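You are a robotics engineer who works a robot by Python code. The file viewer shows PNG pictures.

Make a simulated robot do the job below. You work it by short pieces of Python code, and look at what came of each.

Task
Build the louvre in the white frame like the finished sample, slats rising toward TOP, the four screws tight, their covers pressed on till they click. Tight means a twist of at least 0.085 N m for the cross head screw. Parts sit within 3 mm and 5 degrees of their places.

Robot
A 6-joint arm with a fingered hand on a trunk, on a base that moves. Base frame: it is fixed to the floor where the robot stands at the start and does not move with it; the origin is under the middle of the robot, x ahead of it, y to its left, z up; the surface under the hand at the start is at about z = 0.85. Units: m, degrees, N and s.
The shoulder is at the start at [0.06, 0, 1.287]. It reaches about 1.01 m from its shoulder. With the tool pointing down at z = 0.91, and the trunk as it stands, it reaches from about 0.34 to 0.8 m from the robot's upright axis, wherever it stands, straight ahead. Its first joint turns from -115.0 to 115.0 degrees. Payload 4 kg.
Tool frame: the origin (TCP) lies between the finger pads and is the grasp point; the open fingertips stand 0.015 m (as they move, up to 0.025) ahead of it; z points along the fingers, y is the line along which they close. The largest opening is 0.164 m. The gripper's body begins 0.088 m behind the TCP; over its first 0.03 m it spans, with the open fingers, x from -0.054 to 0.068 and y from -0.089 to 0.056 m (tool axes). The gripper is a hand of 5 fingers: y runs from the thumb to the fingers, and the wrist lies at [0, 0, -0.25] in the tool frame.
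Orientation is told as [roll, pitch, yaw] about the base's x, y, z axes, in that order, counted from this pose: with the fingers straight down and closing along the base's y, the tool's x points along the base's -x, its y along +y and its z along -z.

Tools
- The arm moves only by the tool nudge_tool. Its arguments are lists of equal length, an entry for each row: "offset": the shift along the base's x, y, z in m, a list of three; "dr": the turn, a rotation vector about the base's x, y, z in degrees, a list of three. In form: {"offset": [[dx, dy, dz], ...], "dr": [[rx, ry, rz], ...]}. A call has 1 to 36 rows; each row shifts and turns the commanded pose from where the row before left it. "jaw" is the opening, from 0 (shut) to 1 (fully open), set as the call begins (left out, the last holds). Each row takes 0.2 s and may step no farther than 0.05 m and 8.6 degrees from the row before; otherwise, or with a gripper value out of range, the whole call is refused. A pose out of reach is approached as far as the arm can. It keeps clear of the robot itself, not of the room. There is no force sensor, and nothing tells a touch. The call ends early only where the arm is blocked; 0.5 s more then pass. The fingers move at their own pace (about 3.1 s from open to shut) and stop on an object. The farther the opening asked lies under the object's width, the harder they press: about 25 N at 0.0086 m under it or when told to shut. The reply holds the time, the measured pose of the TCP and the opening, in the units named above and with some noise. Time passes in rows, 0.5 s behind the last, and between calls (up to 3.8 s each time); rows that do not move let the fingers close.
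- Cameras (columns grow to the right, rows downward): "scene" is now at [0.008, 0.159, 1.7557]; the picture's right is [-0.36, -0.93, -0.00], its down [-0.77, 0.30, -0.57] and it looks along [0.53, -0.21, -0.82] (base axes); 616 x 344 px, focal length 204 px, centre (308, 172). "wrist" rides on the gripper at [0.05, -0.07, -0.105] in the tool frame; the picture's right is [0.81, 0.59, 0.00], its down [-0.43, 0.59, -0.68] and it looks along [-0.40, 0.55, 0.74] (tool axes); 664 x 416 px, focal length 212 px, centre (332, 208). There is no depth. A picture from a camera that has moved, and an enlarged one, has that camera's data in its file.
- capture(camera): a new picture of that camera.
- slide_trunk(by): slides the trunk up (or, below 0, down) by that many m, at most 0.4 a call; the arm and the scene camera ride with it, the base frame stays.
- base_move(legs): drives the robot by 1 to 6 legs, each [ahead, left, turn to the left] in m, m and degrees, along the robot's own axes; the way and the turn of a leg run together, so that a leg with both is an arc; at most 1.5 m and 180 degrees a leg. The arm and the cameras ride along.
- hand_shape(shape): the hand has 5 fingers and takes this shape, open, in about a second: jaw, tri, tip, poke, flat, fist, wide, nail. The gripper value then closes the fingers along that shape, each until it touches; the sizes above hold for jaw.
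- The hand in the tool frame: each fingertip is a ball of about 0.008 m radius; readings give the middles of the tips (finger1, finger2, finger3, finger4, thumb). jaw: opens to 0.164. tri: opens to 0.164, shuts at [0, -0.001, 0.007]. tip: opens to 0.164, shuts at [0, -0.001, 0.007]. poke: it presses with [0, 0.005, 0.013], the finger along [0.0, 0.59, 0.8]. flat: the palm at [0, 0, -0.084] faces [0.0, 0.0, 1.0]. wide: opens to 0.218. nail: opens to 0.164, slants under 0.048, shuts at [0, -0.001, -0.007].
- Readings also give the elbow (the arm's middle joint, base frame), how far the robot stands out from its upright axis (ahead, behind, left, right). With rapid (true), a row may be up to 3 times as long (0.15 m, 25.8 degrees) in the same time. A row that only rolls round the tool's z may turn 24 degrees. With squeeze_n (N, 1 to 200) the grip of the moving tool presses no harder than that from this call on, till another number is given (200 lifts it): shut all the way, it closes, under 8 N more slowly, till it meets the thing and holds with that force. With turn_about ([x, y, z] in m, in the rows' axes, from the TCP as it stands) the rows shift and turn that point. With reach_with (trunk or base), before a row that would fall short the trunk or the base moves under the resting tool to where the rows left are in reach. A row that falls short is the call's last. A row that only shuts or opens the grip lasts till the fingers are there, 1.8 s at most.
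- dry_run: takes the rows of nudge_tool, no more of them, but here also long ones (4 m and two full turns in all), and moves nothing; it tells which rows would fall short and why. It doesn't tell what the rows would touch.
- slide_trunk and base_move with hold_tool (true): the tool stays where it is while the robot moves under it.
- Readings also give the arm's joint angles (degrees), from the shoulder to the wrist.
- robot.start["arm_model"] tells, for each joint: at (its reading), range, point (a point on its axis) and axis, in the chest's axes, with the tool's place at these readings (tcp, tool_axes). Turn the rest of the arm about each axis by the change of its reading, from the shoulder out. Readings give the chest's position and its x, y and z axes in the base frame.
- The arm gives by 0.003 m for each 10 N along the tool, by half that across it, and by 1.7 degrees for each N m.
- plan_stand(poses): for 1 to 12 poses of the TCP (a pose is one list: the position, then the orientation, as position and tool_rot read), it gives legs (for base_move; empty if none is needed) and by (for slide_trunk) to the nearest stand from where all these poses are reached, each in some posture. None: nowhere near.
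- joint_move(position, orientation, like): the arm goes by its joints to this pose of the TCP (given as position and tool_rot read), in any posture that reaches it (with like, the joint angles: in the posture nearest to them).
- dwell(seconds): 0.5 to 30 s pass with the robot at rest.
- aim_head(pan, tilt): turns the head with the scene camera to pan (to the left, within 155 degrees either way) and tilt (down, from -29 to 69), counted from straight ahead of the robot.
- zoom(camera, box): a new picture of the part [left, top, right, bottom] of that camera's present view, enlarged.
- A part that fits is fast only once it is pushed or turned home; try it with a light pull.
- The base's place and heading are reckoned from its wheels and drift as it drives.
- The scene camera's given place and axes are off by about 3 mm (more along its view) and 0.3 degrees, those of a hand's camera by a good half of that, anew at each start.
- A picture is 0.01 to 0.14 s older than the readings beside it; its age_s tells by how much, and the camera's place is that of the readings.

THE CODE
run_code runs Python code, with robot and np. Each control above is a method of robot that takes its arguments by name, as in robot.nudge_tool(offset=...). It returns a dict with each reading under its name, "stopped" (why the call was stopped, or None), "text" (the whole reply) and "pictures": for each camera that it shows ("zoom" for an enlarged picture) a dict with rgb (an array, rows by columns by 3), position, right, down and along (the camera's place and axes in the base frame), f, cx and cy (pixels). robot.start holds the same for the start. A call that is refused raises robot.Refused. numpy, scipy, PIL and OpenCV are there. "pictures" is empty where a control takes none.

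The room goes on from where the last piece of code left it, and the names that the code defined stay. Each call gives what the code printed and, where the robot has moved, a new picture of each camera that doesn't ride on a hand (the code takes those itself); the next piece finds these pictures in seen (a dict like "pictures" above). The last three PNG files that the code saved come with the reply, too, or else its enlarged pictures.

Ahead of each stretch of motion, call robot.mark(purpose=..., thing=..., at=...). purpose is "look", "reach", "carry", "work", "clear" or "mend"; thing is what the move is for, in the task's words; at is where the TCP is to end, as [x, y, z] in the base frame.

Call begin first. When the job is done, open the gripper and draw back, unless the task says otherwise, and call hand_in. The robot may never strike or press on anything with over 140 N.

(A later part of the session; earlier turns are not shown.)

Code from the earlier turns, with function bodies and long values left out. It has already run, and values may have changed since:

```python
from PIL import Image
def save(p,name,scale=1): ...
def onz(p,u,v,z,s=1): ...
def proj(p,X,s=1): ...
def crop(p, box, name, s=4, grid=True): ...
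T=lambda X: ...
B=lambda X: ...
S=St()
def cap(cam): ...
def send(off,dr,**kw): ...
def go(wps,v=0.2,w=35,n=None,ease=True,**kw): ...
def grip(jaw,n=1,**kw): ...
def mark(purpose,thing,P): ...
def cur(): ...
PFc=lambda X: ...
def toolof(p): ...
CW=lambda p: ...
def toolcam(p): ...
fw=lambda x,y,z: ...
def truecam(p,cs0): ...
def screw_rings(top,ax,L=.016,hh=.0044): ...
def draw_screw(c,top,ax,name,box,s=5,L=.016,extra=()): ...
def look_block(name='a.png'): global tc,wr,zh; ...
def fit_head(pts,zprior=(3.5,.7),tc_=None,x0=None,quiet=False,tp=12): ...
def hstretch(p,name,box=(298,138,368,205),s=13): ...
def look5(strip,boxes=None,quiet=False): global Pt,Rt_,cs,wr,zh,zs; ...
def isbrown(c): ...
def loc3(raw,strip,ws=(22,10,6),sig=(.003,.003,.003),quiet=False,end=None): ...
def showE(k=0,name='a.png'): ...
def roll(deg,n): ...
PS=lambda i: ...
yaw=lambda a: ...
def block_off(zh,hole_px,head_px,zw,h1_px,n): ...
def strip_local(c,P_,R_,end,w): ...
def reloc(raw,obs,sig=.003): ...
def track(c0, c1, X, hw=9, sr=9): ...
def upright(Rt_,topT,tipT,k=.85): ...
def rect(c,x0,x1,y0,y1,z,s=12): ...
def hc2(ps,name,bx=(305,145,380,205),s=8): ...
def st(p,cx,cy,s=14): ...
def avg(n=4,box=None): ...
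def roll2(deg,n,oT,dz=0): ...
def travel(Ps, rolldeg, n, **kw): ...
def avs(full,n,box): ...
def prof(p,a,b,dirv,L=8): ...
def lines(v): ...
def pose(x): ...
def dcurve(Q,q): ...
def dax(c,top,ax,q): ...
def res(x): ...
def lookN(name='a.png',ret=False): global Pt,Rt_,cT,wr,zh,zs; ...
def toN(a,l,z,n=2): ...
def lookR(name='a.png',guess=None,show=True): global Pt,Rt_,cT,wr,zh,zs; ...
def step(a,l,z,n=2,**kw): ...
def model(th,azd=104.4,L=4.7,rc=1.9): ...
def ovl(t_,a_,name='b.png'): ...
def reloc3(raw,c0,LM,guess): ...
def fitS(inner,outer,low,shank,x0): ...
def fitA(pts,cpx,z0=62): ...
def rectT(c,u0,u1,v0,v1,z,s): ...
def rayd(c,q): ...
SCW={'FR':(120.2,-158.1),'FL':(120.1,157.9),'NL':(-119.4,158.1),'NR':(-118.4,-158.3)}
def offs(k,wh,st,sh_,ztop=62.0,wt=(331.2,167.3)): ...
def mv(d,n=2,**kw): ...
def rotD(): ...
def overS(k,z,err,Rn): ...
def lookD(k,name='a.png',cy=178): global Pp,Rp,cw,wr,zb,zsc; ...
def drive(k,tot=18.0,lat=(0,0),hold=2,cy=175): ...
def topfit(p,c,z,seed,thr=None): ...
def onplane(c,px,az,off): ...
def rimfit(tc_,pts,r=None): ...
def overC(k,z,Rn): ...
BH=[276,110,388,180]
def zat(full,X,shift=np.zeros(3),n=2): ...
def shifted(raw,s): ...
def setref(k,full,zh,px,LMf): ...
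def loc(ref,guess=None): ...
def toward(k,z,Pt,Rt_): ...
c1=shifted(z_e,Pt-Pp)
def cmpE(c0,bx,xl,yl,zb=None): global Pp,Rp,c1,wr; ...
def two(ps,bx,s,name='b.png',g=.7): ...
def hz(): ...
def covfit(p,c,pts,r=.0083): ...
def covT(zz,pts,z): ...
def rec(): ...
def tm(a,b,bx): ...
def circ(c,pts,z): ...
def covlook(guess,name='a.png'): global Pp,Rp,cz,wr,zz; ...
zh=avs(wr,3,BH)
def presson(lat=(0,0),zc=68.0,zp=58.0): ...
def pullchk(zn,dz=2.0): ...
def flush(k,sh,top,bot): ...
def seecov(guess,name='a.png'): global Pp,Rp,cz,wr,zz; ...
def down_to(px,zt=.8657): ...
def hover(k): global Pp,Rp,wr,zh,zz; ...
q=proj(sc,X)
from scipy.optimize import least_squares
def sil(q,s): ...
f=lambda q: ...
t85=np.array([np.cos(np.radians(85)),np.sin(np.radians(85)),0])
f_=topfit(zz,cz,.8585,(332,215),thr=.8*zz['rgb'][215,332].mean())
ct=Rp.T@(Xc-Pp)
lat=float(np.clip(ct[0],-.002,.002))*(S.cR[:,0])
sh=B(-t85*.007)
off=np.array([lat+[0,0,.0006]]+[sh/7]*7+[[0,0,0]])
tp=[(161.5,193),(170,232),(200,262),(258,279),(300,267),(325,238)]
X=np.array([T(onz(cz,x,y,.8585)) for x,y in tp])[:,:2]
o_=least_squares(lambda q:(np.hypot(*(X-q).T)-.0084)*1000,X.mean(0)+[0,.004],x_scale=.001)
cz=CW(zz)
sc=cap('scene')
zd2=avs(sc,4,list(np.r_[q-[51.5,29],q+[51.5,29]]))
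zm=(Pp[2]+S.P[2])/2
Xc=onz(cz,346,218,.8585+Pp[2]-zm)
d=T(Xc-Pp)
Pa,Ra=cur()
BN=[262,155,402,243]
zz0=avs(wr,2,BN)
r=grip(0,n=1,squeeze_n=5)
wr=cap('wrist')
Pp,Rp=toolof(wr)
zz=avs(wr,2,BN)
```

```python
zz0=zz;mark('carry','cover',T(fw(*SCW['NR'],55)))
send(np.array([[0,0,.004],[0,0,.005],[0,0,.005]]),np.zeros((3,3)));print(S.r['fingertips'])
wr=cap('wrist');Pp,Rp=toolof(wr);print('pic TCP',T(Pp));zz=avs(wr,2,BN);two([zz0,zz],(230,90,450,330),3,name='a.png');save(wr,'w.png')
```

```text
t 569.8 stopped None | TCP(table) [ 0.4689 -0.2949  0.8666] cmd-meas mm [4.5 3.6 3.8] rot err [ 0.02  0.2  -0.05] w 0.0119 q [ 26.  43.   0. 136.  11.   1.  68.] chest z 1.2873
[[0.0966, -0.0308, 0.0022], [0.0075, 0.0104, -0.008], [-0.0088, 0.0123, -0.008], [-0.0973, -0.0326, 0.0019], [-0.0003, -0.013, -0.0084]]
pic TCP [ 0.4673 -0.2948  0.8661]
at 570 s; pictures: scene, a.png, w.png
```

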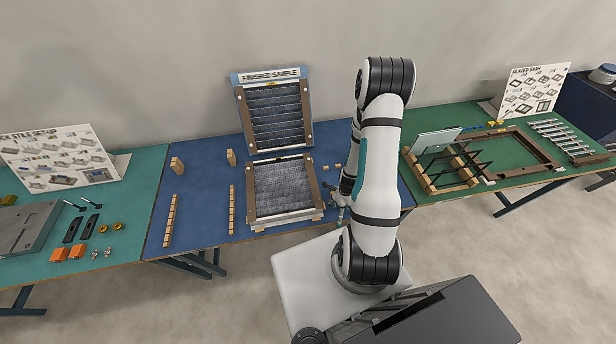

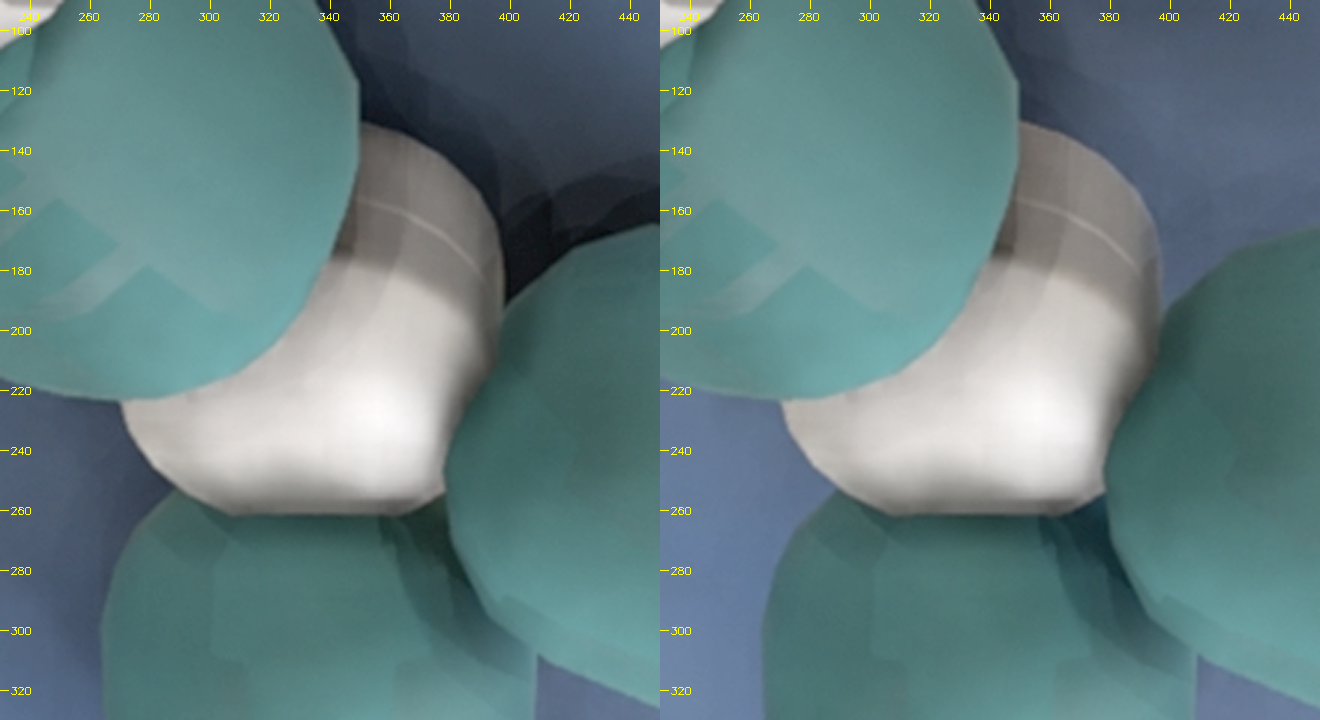

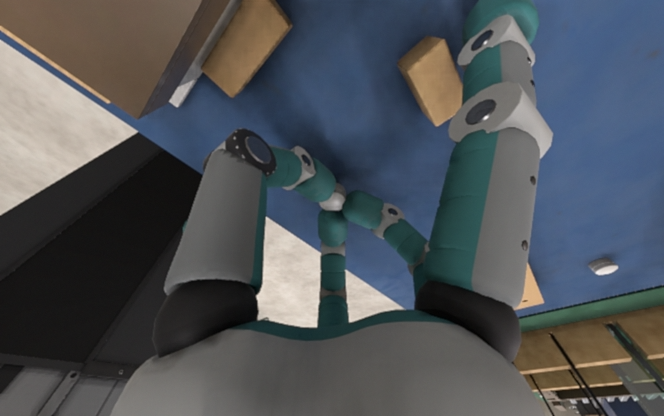

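```python
def covN(zz,top,bot,z0):
    tcz=toolcam(zz)
    def res(q):
        A=np.array([onz(tcz,x,y,q[2]-.0082) for x,y in top])[:,:2];Bq=np.array([onz(tcz,x,y,q[2]) for x,y in bot])[:,:2]
        return np.r_[(np.hypot(*(A-q[:2]).T)-.0084)/1e-4,(np.hypot(*(Bq-q[:2]).T)-.0084)/1e-4,(q[2]-z0)/.0006]
    o=least_squares(res,[0,0,z0],x_scale=.001);print('cover in tool',(o.x*1000).round(2),o.fun.round(1));return o.x
cvT=covN(zz,[(271,226),(281,245),(300,258.5),(376,254)],[(352,131),(375,140),(391,158)],.0042)
Rn=yaw(-75);Ph=overC('NL',53.7+48,Rn)+[.001,-.001,.001];Pa,Ra=cur();print(Ph)
mark('carry','cover',T(fw(*SCW['NL'],54)))
go([(Pa+[.004,0,.045],Ra),(np.array([.495,-.22,.958]),Ra),(Ph+[0,-.07,.006],yaw(-78)),(Ph+[0,0,.003],Rn),(Ph,Rn)],v=.18)
def hoverN(k):
    global wr,zh,zz,Pp,Rp
    wr=cap('wrist');save(wr,'w.png');zh=avs(wr,3,BH);crop(zh,(220,160,460,360),'a.png',4)
    Pp,Rp=toolof(wr);print('pic',PFc(Pp+Rp@cvT),'meas',PFc(S.P+S.R@cvT),'cmd',PFc(S.cP+S.cR@cvT),S.r['fingertips'],proj(CW(zh),fw(*SCW[k],53.7)))
    z_=zz;zz=avs(wr,2,BN);two([z_,zz],(230,90,450,330),3,name='b.png')
hoverN('NL')
```

```text
cover in tool [-0.61  0.31  2.29] [ 0.3  1.1  1.   0.4  0.3  1.5  0.5 -3.2]
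[0.5149 0.1278 0.9572]
t 574.2 stopped None | TCP(table) [0.5103 0.1251 0.9556] cmd-meas mm [4.6 2.8 1.6] rot err [-0.17  0.26  0.05] w 0.0119 q [-34.  38.   0. 113.  -0.  28. 119.] chest z 1.2874
pic [-121.52  158.69  101.36] meas [-120.01  158.64  103.07] cmd [-115.42  161.42  104.7 ] [[0.0933, -0.0303, 0.003], [0.0087, 0.0116, -0.0071], [-0.0085, 0.0114, -0.0089], [-0.0973, -0.0326, 0.0019], [-0.0003, -0.013, -0.0084]] [349.4306 274.4045]
at 574 s; pictures: scene, w.png, a.png, b.png
```

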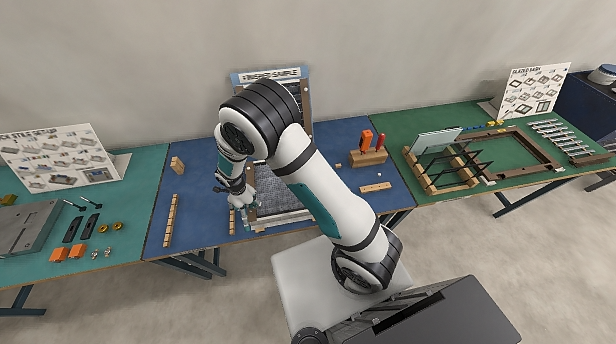

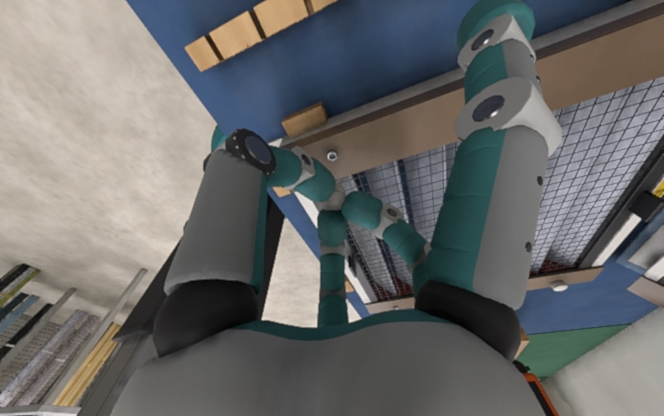

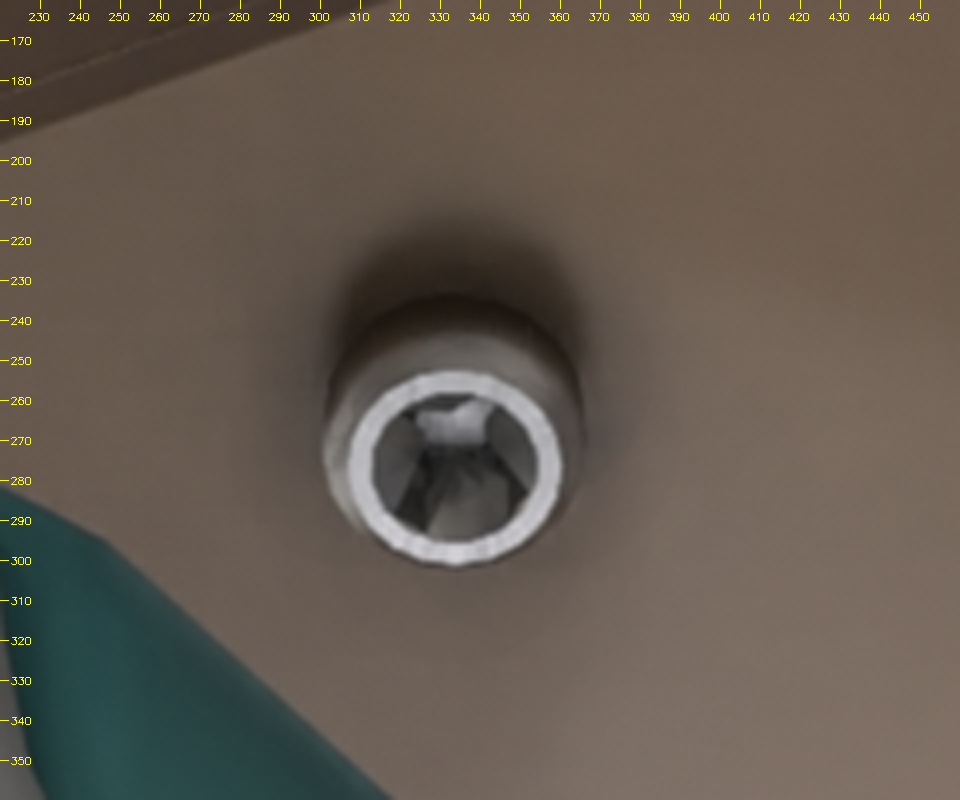

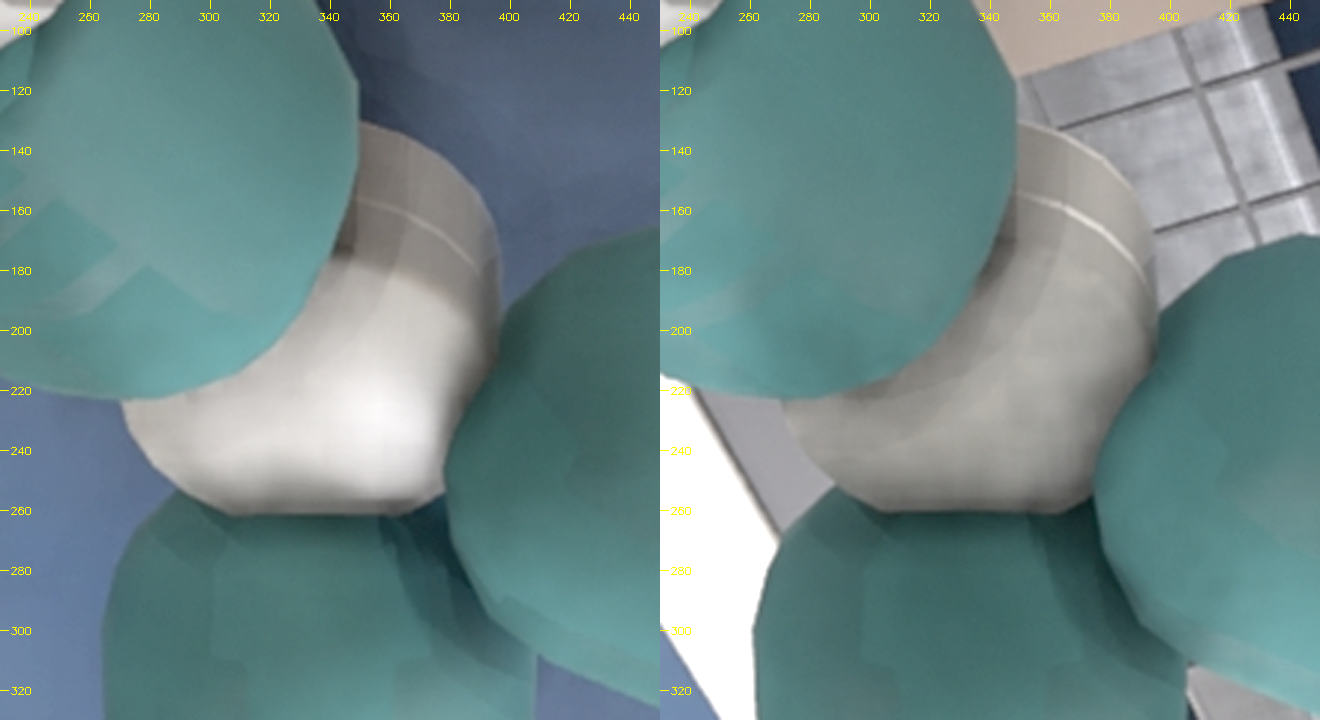

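```python
tcz=toolcam(zz)
for zb0 in (.00265,.002):
    def res(q):
        A=np.array([onz(tcz,x,y,zb0-q[3]) for x,y in [(259.3,209),(389.5,205),(324,259.3),(280,245),(366,248)]])[:,:2];Bq=np.array([onz(tcz,x,y,zb0) for x,y in [(324,119),(360,126),(378,141)]])[:,:2]
        return np.r_[np.hypot(*(A-q[:2]).T)-q[2],np.hypot(*(Bq-q[:2]).T)-q[2]]*1e4
    o_=least_squares(res,[0,0,.0085,.008],x_scale=.001);print(zb0,(o_.x*1000).round(2),o_.fun.round(1))
rC,hC=o_.x[2:]
for z0 in (.002,.003,.004):
    A=np.array([onz(tcz,x,y,z0-hC) for x,y in [(271,226),(281,245),(300,257.5),(373,254.5)]])[:,:2];Bq=np.array([onz(tcz,x,y,z0) for x,y in [(352,131),(375,141),(391,160)]])[:,:2]
    o_=least_squares(lambda q:np.r_[np.hypot(*(A-q).T)-rC,np.hypot(*(Bq-q).T)-rC]*1e4,[0,0.],x_scale=.001);print(z0,(o_.x*1000).round(2),o_.fun.round(1))
ref,Pt,Rt_=setref('NL',wr,zh,(333.7,276.7),[(-105,172.6,49.5)])
```

```text
0.00265 [-0.77 -1.56  8.45  8.78] [ 0.4 -0.7  0.4 -0.3 -0.2 -1.1  1.   0.5]
0.002 [-0.47 -1.97  8.4   8.72] [ 0.4 -0.7  0.4 -0.3 -0.2 -1.1  1.   0.5]
0.002 [-0.37 -0.28] [-2.  -1.3 -2.8 -2.  -3.2 -1.9 -1.1]
0.003 [-0.85  0.42] [-1.  -0.2 -1.8 -1.1 -2.  -0.8 -0.3]
0.004 [-1.34  1.11] [ 0.   0.8 -0.7 -0.2 -0.7  0.3  0.6]
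shift [ 2.13 -0.45  0.  ] cover [-119.38  158.25  101.36] true-cmd [-3.99 -3.15 -3.34]
at 574 s; pictures: t.png
```

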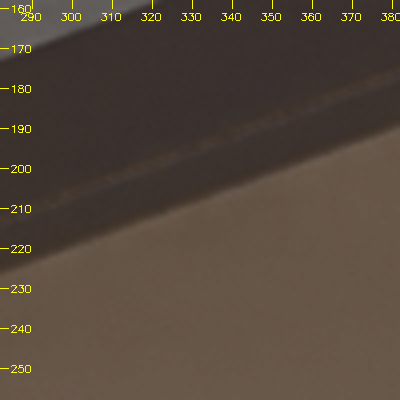

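```python
cvT=np.array([-.0011,.0009,.0036])
def zwide(full,X,s=np.zeros(3),k=3.,n=3):
    q=proj(CW(full),X-s);hw=np.array([332,208])/k;q=np.clip(q,hw+1,[663,415]-hw);return avs(full,n,list(np.r_[q-hw,q+hw]))
def cmpW(c0,bx,s=14):
    global wr,Pp,Rp,c1
    wr=cap('wrist');Pp,Rp=toolof(wr);c1=CW(zwide(wr,fw((bx[0]+bx[1])/2,(bx[2]+bx[3])/2,49.5)))
    a0=rect(c0,*bx,49.5,s);a1=rect(c1,*bx,49.5,s);im=np.clip((np.hstack([a0,a1])/255.)**.6*330,0,255).astype(np.uint8);Image.fromarray(im).save('t.png')
    print('pic',PFc(Pp+Rp@cvT),'meas',PFc(S.P+S.R@cvT),'cmd',PFc(S.cP+S.cR@cvT),S.r['fingertips']);return a0,a1
zm=(toolof(zh)[0][2]+S.P[2])/2;dzp=np.array([0,0,zm-toolof(zh)[0][2]])
H=fw(*SCW['NL'],53.7);s_=dzp+H-onz(shifted(zh,dzp),333.7,276.7,H[2]);Pp,Rp=toolof(zh);Pt=Pp+s_;print(PFc(Pt+Rp@cvT))
bxN=(-125,-75,118,180);cN0=shifted(zwide(wr,fw(-100,149,49.5),s_),s_);zhN=zh;sN=s_
d=toward('NL',56.0,Pt,Rp);print(d)
Pa,Ra=cur();dT=T(S.FRm@d/1000)
go([(Pa+dT*[1,1,.6],Ra),(Pa+dT,Ra)],v=.06)
a0,a1=cmpW(cN0,bxN)
```

```text
[-119.53  157.99  100.9 ]
[  0.13   0.11 -44.9 ]
t 575.7 stopped None | TCP(table) [0.511  0.1247 0.9103] cmd-meas mm [4.1 3.3 2. ] rot err [-0.17  0.26  0.15] w 0.0118 q [-34.  44.   0. 111.  -0.  24. 119.] chest z 1.2874
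pic [-118.47  157.64   55.83] meas [-119.65  157.56   56.46] cmd [-115.6   160.83   58.49] [[0.0933, -0.0303, 0.003], [0.0087, 0.0116, -0.0071], [-0.0085, 0.0114, -0.0089], [-0.0973, -0.0326, 0.0019], [0.0002, -0.0129, -0.007]]
at 576 s; pictures: scene, t.png
```

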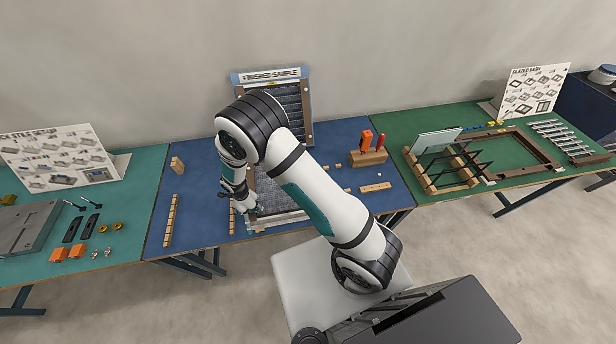

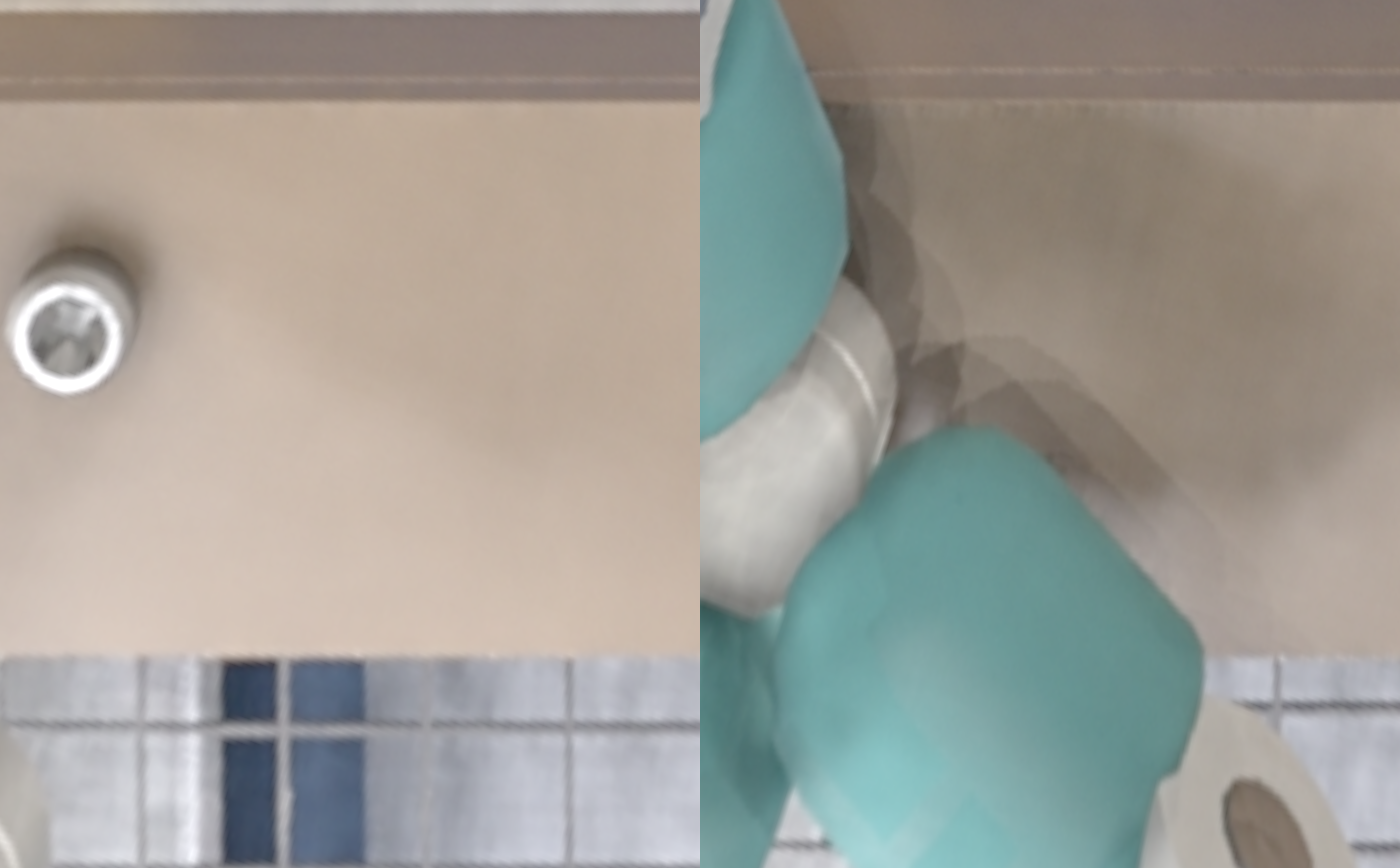

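```python
zs_=[avs(wr,2,BN)];z=hz()[2];mark('work','cover',cur()[0]+[0,0,(55.4-z)/1000])
o_=np.zeros((4,3));o_[:,2]=(55.5-z)/4000;o_[0,:2]=(S.FRm@[-.35,.4,0])[:2]/1000
send(o_,np.zeros((4,3)));print(np.round(hz(),1),S.r['fingertips']);wr=cap('wrist');zs_.append(avs(wr,2,BN))
o_=np.zeros((6,3));o_[:5,2]=-8/5000
send(o_,np.zeros((6,3)),jaw=0,squeeze_n=11);print(np.round(hz(),1),S.r['fingertips'])
a0,a1=cmpW(cN0,bxN);zs_.append(avs(wr,2,BN));two(zs_,(250,100,420,290),3,name='b.png')
```

```text
t 576.9 stopped None | TCP(table) [0.5109 0.1264 0.9037] cmd-meas mm [3.8 2.  2. ] rot err [-0.17  0.26  0.05] w 0.0113 q [-34.  45.   0. 111.  -0.  24. 119.] chest z 1.2875
[54.5 53.5 55.5] [[0.0933, -0.0303, 0.003], [0.0087, 0.0116, -0.0071], [-0.0094, 0.0116, -0.0081], [-0.0973, -0.0326, 0.0019], [0.0002, -0.0129, -0.007]]
t 578.2 stopped None | TCP(table) [0.512  0.1268 0.9028] cmd-meas mm [ 2.7  1.6 -5.1] rot err [-0.32  0.43 -0.05] w 0.0132 q [-34.  46.   0. 111.   0.  23. 119.] chest z 1.2879
[51.2 52.6 47.5] [[0.0892, -0.0292, 0.0049], [0.0087, 0.0117, -0.0081], [-0.0081, 0.012, -0.0083], [-0.0931, -0.0293, 0.0037], [-0.0003, -0.0138, -0.0081]]
pic [-118.97  158.71   47.59] meas [-118.57  159.68   48.95] cmd [-115.95  161.23   43.89] [[0.0892, -0.0292, 0.0049], [0.0087, 0.0117, -0.0081], [-0.0081, 0.012, -0.0083], [-0.0931, -0.0293, 0.0037], [-0.0003, -0.0138, -0.0081]]
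at 578 s; pictures: scene, t.png, b.png
```

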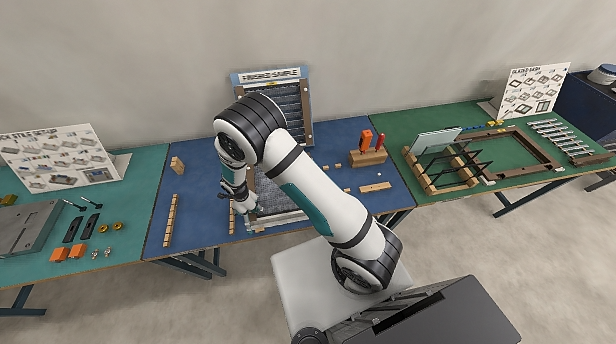

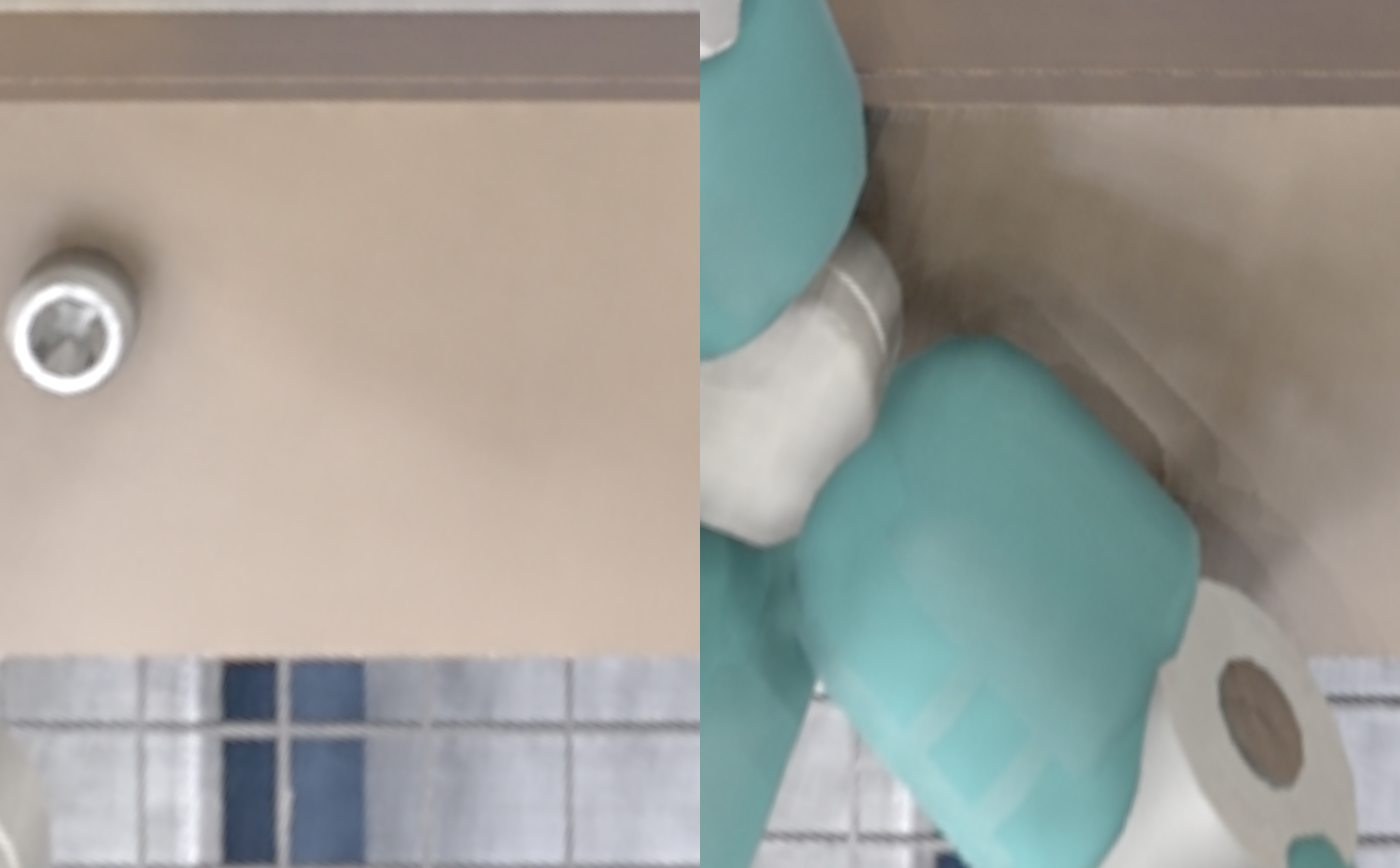

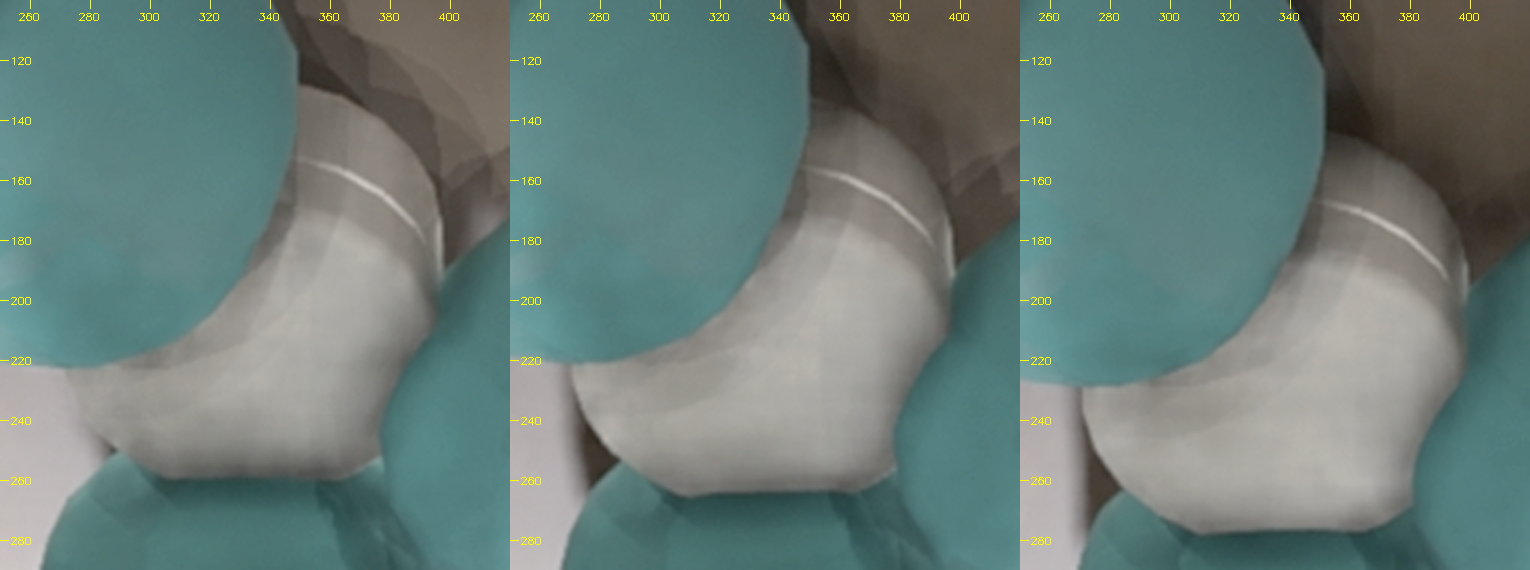

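```python
send(np.array([[0,0,.003],[0,0,.003],[0,0,.0015]]),np.zeros((3,3)),jaw=0,squeeze_n=5);print(np.round(hz(),1),S.r['fingertips'])
BF=[535,255,646,324];wr=cap('wrist');a_0=avs(wr,2,BF);c_0=avs(wr,2,BN)
send(np.array([[0,0,.001],[0,0,.001]]),np.zeros((2,3)));print(np.round(hz(),1),S.r['fingertips'])
a0,a1=cmpW(cN0,bxN);a_1=avs(wr,2,BF);c_1=avs(wr,2,BN);two([c_0,c_1],(250,100,420,290),3,name='b.png');save(a_1,'a.png')
print(tm(a_0,a_1,(200,130,450,300)),PFc(onz(CW(a_1),332,208,fw(0,0,55)[2])),proj(CW(a_1),fw(*SCW['FR'],55))-proj(CW(a_1),fw(*SCW['FR'],56)))
```

```text
t 579.4 stopped None | TCP(table) [0.5119 0.1246 0.9032] cmd-meas mm [2.8 3.7 2. ] rot err [-0.17  0.26  0.15] w 0.0115 q [-34.  45.   0. 111.   0.  23. 119.] chest z 1.2871
[52.1 53.  55. ] [[0.0905, -0.0295, 0.0035], [0.0087, 0.0117, -0.0081], [-0.0088, 0.0113, -0.0079], [-0.0902, -0.0286, 0.0035], [0.0003, -0.0132, -0.0073]]
t 580.1 stopped None | TCP(table) [0.5107 0.1252 0.9036] cmd-meas mm [4.  3.1 3.6] rot err [-0.05  0.19  0.15] w 0.0108 q [-34.  45.   0. 111.   0.  24. 119.] chest z 1.2871
[53.7 53.4 57. ] [[0.0922, -0.0302, 0.0027], [0.0078, 0.0116, -0.0071], [-0.0088, 0.0113, -0.0079], [-0.0923, -0.0299, 0.0021], [0.0003, -0.0132, -0.0073]]
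pic [-119.93  157.77   50.09] meas [-119.95  158.11   49.76] cmd [-115.95  161.23   53.39] [[0.0922, -0.0302, 0.0027], [0.0078, 0.0116, -0.0071], [-0.0088, 0.0113, -0.0079], [-0.0923, -0.0299, 0.0021], [0.0003, -0.0132, -0.0073]]
[-1.42 -6.06  0.99] [ 86.26 -53.19  55.  ] [-4.1034 -4.8841]
at 580 s; pictures: scene, t.png, b.png, a.png
```

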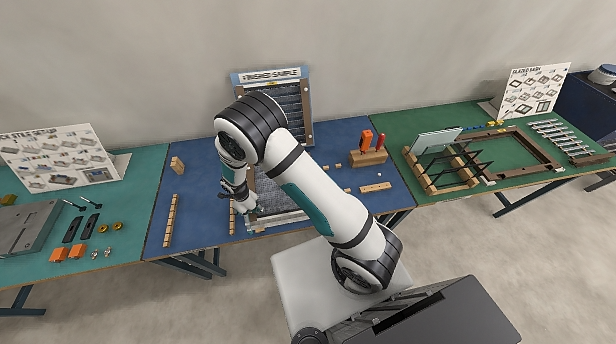

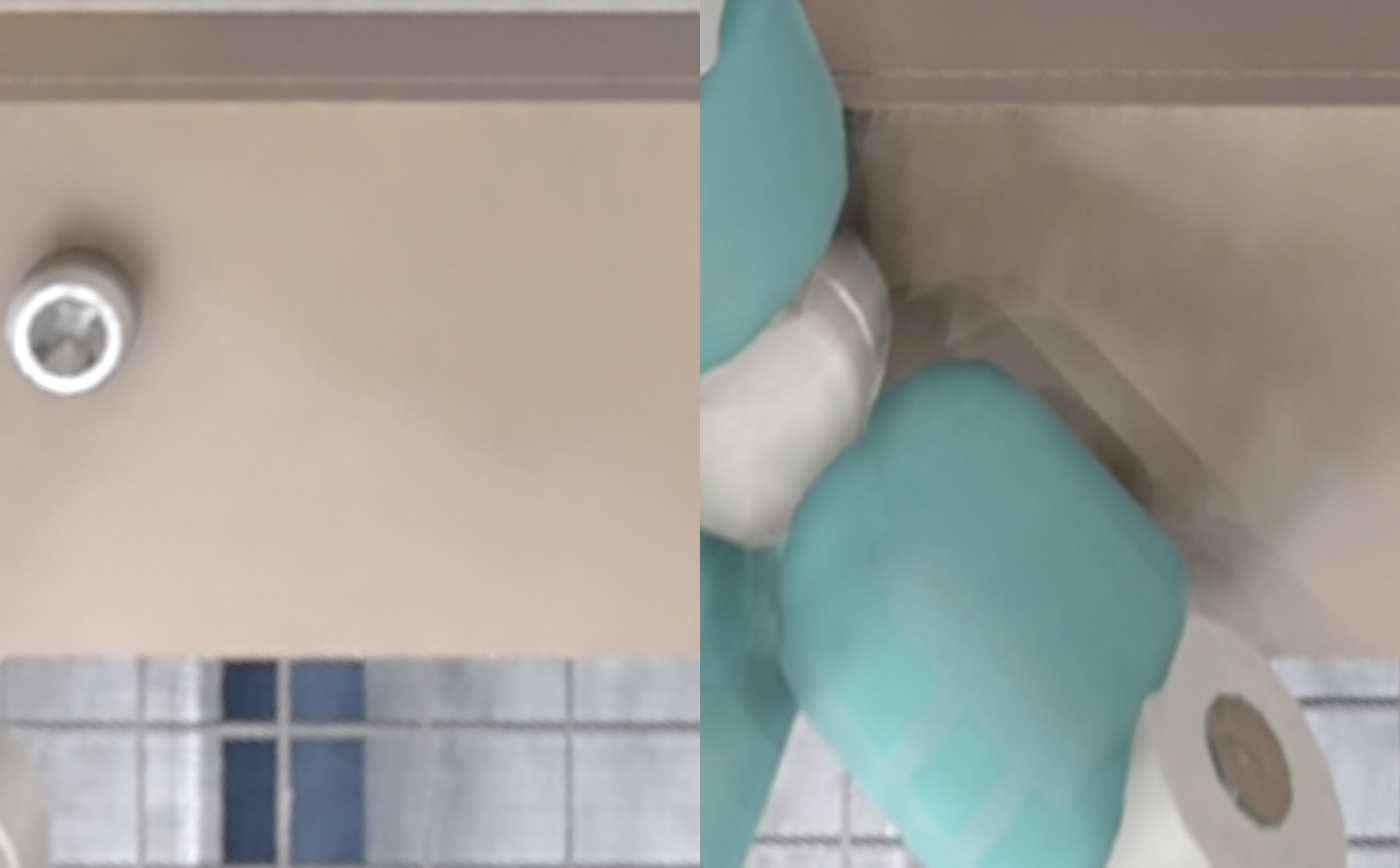

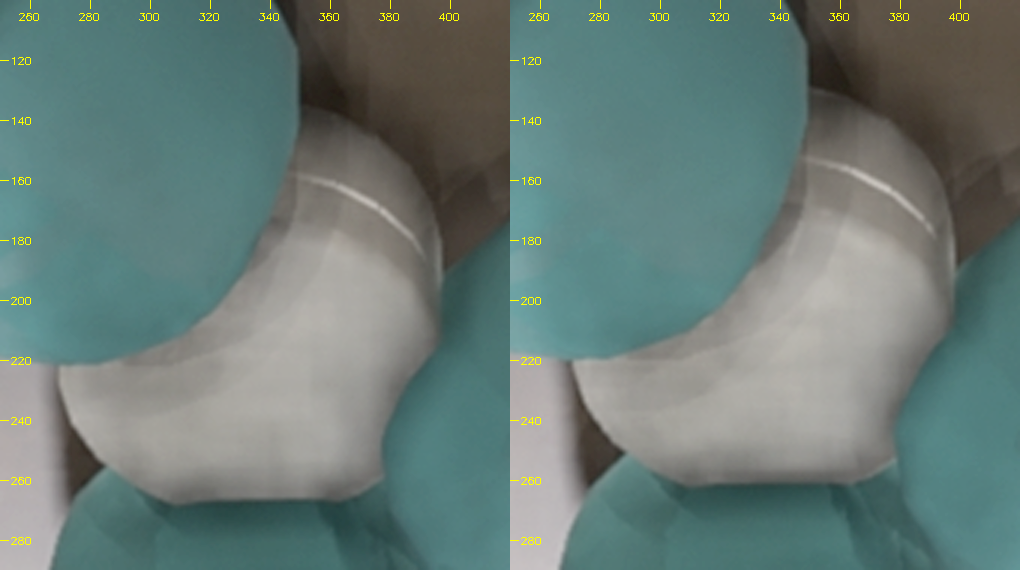

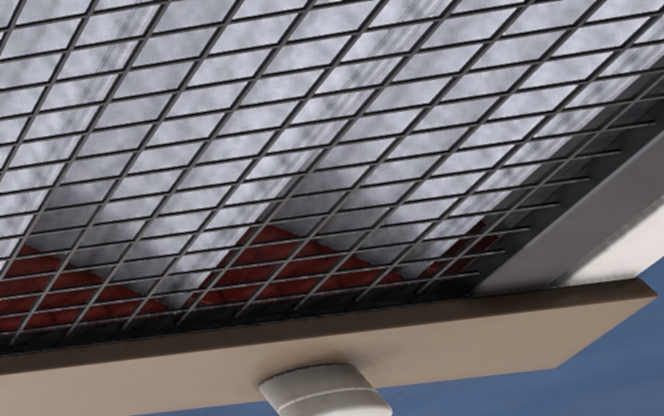

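```python
mark('clear','cover',cur()[0]+[0,0,.05])
grip(.2,n=1);print(S.r['fingertips'])
Pa,Ra=cur();go([(Pa+[0,0,.050],Ra)],v=.1)
a0,a1=cmpW(cN0,(-135,-75,118,180),12)
zzB=avs(wr,3,BH);crop(zzB,(250,180,420,350),'b.png',6)
zf=zat(wr,fw(*SCW['FR'],54),n=4);crop(zf,(232,138,432,278),'a.png',5)
```

```text
t 581.8 stopped None | TCP(table) [0.5104 0.1256 0.904 ] cmd-meas mm [4.3 2.7 3.2] rot err [-0.05  0.19  0.15] w 0.0326 q [-34.  45.   0. 111.  -0.  24. 119.] chest z 1.2871
[[0.1117, -0.0361, -0.0108], [0.0142, 0.0205, -0.0083], [-0.0137, 0.0198, -0.0068], [-0.1116, -0.0369, -0.0099], [0.0007, -0.0243, -0.0063]]
t 583.1 stopped None | TCP(table) [0.5106 0.1248 0.9539] cmd-meas mm [4.1 3.5 3.3] rot err [-0.08  0.29  0.05] w 0.0326 q [-34.  38.   0. 113.  -0.  28. 119.] chest z 1.2871
pic [-119.96  158.39   99.62] meas [-119.97  157.7   100.06] cmd [-115.95  161.23  103.39] [[0.1134, -0.0371, -0.0111], [0.0142, 0.0205, -0.0083], [-0.0137, 0.0198, -0.0068], [-0.1136, -0.0366, -0.011], [0.0007, -0.0243, -0.0063]]
at 583 s; pictures: scene, t.png, b.png, a.png
```

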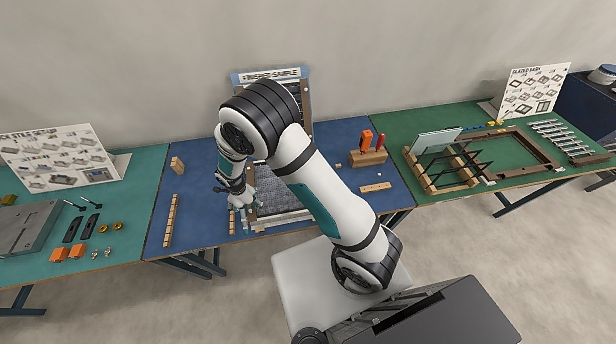

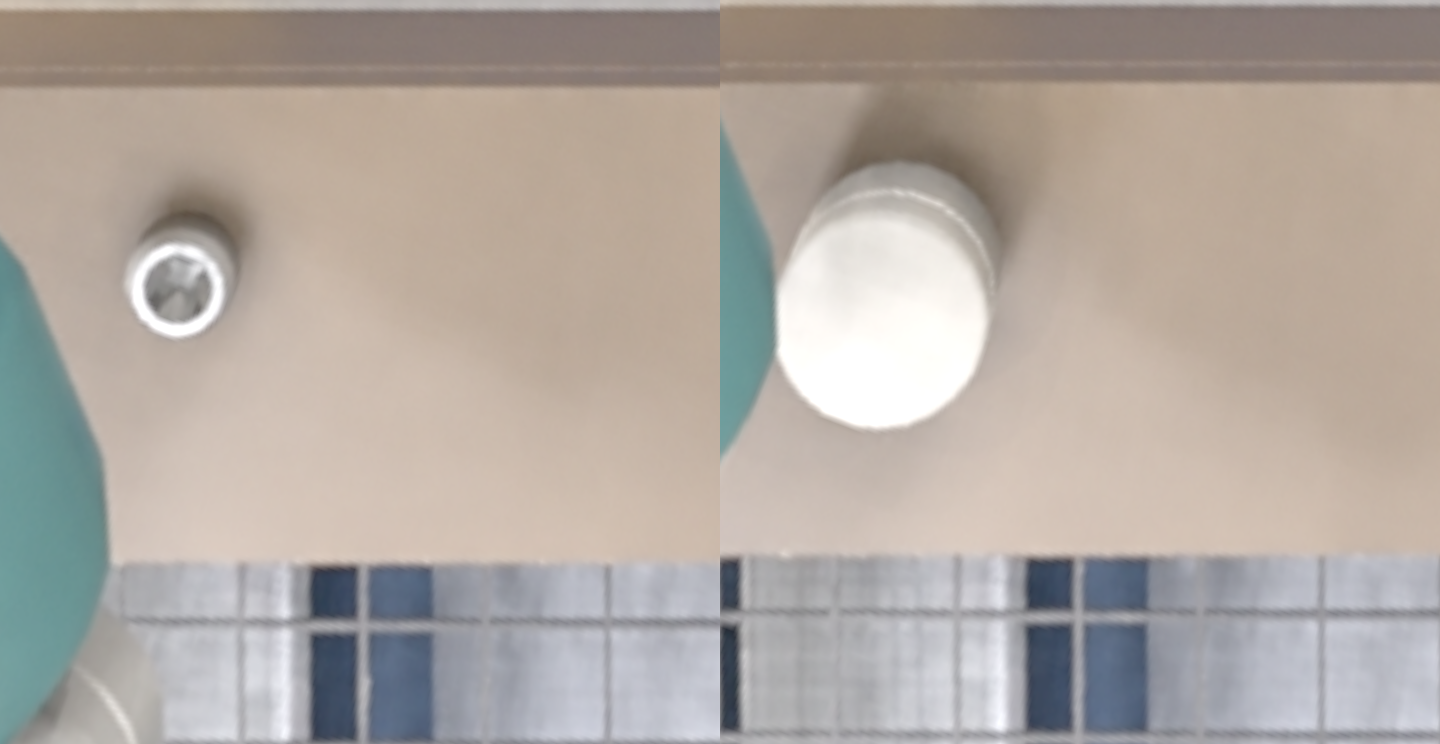

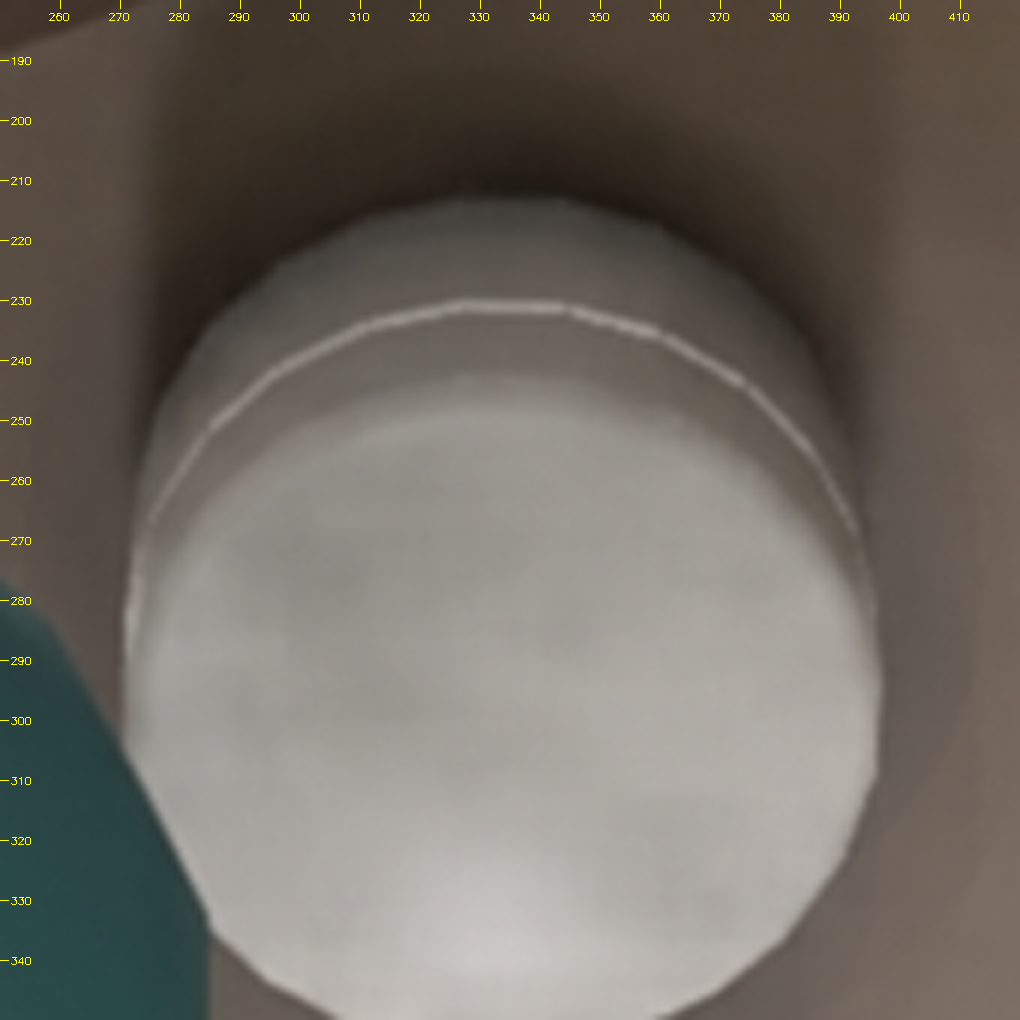

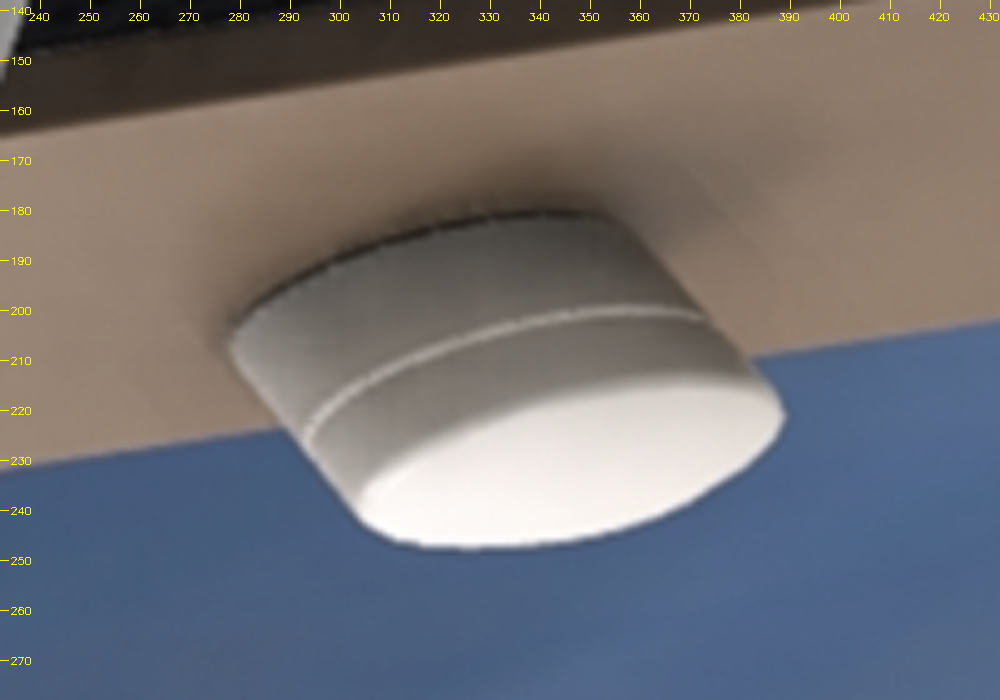

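```python
flush('NL',(.5,-.46),[(270.3,300),(397,296),(396,309),(391,323),(381,336.5),(370,345),(285.5,335),(295,343.5)],[(335,212.7),(312,216),(359,217.3),(296,223.5),(374,226),(284,235),(385,238)])
cf=CW(zf)
def edgey(px): return PFc(onz(cf,*px,fw(0,0,49.5)[2]))
print('inner',edgey((240,164)),edgey((400,139)),'outer',edgey((240,230.7)),edgey((420,203.7)))
bot=[(279,206),(295,193.5),(310,187),(325,182.5),(340,180.5),(352,181)]
for z in (49.5,50.,50.5): print(z,circ(cf,bot,z), [round(float(v),1) for v in least_squares(lambda q:np.hypot(*(np.array([PFc(onz(cf,x,y,fw(0,0,z)[2])) for x,y in bot])[:,:2]-q).T)-8.45,[120,-158.]).x])
```

```text
screw (-119.4, 158.1)
top 58 [-119.47  157.56    8.54]
top 59 [-119.27  158.09    8.48]
top 60 [-119.07  158.63    8.42]
bot 49.5 [-119.52  157.52    8.61] 7.99
bot 50.5 [-119.34  158.02    8.56] 8.47
inner [  98.23 -135.42   49.5 ] [ 130.82 -135.67   49.5 ] outer [ 107.6  -175.28   49.5 ] [ 146.72 -175.1    49.5 ]
49.5 [ 122.07 -162.4     8.71] [121.9, -162.1]
50.0 [ 121.4  -161.14    8.69] [121.3, -160.9]
50.5 [ 120.74 -159.88    8.66] [120.6, -159.7]
at 583 s; pictures: none, as the robot has not moved
```

```python
Pa,Ra=cur();z=hz()[2];mark('work','cover',Pa+[0,0,(64-z)/1000])
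d=T(S.FRm@np.array([-.6,-.8,66.5-z])/1000)
go([(Pa+d*[1,1,.6],Ra),(Pa+d,Ra)],v=.06,jaw=.03,squeeze_n=25);print(np.round(hz(),1),S.r['fingertips'])
def snap():
    w=cap('wrist');z_=avs(w,4,[280,120,391,189]);return z_
sn=[snap()]
for dz in (4,5,4):
    send(np.array([[0,0,-dz/3000]]*3),np.zeros((3,3)));print(np.round(hz(),1),S.r['fingertips']);sn.append(snap())
bx=(-124,-104,152,178)
im=np.hstack([rect(CW(z_),*bx,49.5,20) for z_ in sn]);Image.fromarray(np.clip((im/255.)**.55*360,0,255).astype(np.uint8)).save('t.png')
```

```text
t 584.6 stopped None | TCP(table) [0.511  0.1254 0.9143] cmd-meas mm [3.  2.1 2.4] rot err [-0.05  0.19  0.15] w 0.0054 q [-34.  44.   0. 112.  -0.  24. 119.] chest z 1.2871
[63.4 64.1 66.5] [[0.1092, -0.0354, -0.007], [0.0074, 0.0057, -0.0095], [-0.0059, 0.0052, -0.0086], [-0.11, -0.035, -0.0082], [0.0001, -0.0066, -0.0113]]
t 585.7 stopped None | TCP(table) [0.5107 0.1248 0.9132] cmd-meas mm [ 3.3  2.8 -0.5] rot err [-0.08  0.29  0.15] w 0.0048 q [-34.  44.   0. 112.  -0.  24. 119.] chest z 1.2872
[61.2 63.  62.5] [[0.1119, -0.0354, -0.0109], [0.0075, 0.0095, -0.0075], [-0.0074, 0.0082, -0.0065], [-0.114, -0.036, -0.0111], [-0.0001, -0.0104, -0.0079]]
t 586.8 stopped None | TCP(table) [0.5097 0.1252 0.9113] cmd-meas mm [ 4.4  2.4 -3.6] rot err [-0.08  0.29  0.15] w 0.0066 q [-34.  44.   0. 111.  -0.  24. 119.] chest z 1.287
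[60.7 61.1 57.5] [[0.1119, -0.0354, -0.0109], [0.0069, 0.009, -0.0075], [-0.0074, 0.0083, -0.0083], [-0.114, -0.036, -0.0111], [-0.0001, -0.0104, -0.0079]]
t 587.7 stopped None | TCP(table) [0.5096 0.1254 0.9116] cmd-meas mm [ 4.5  2.2 -7.9] rot err [-0.23  0.46  0.15] w 0.0053 q [-34.  44.   0. 111.  -0.  24. 119.] chest z 1.2873
[61.  61.4 53.5] [[0.1119, -0.0354, -0.0109], [0.007, 0.0097, -0.0066], [-0.0072, 0.0092, -0.0086], [-0.114, -0.036, -0.0111], [-0.0001, -0.0104, -0.0079]]
at 588 s; pictures: scene, t.png
```

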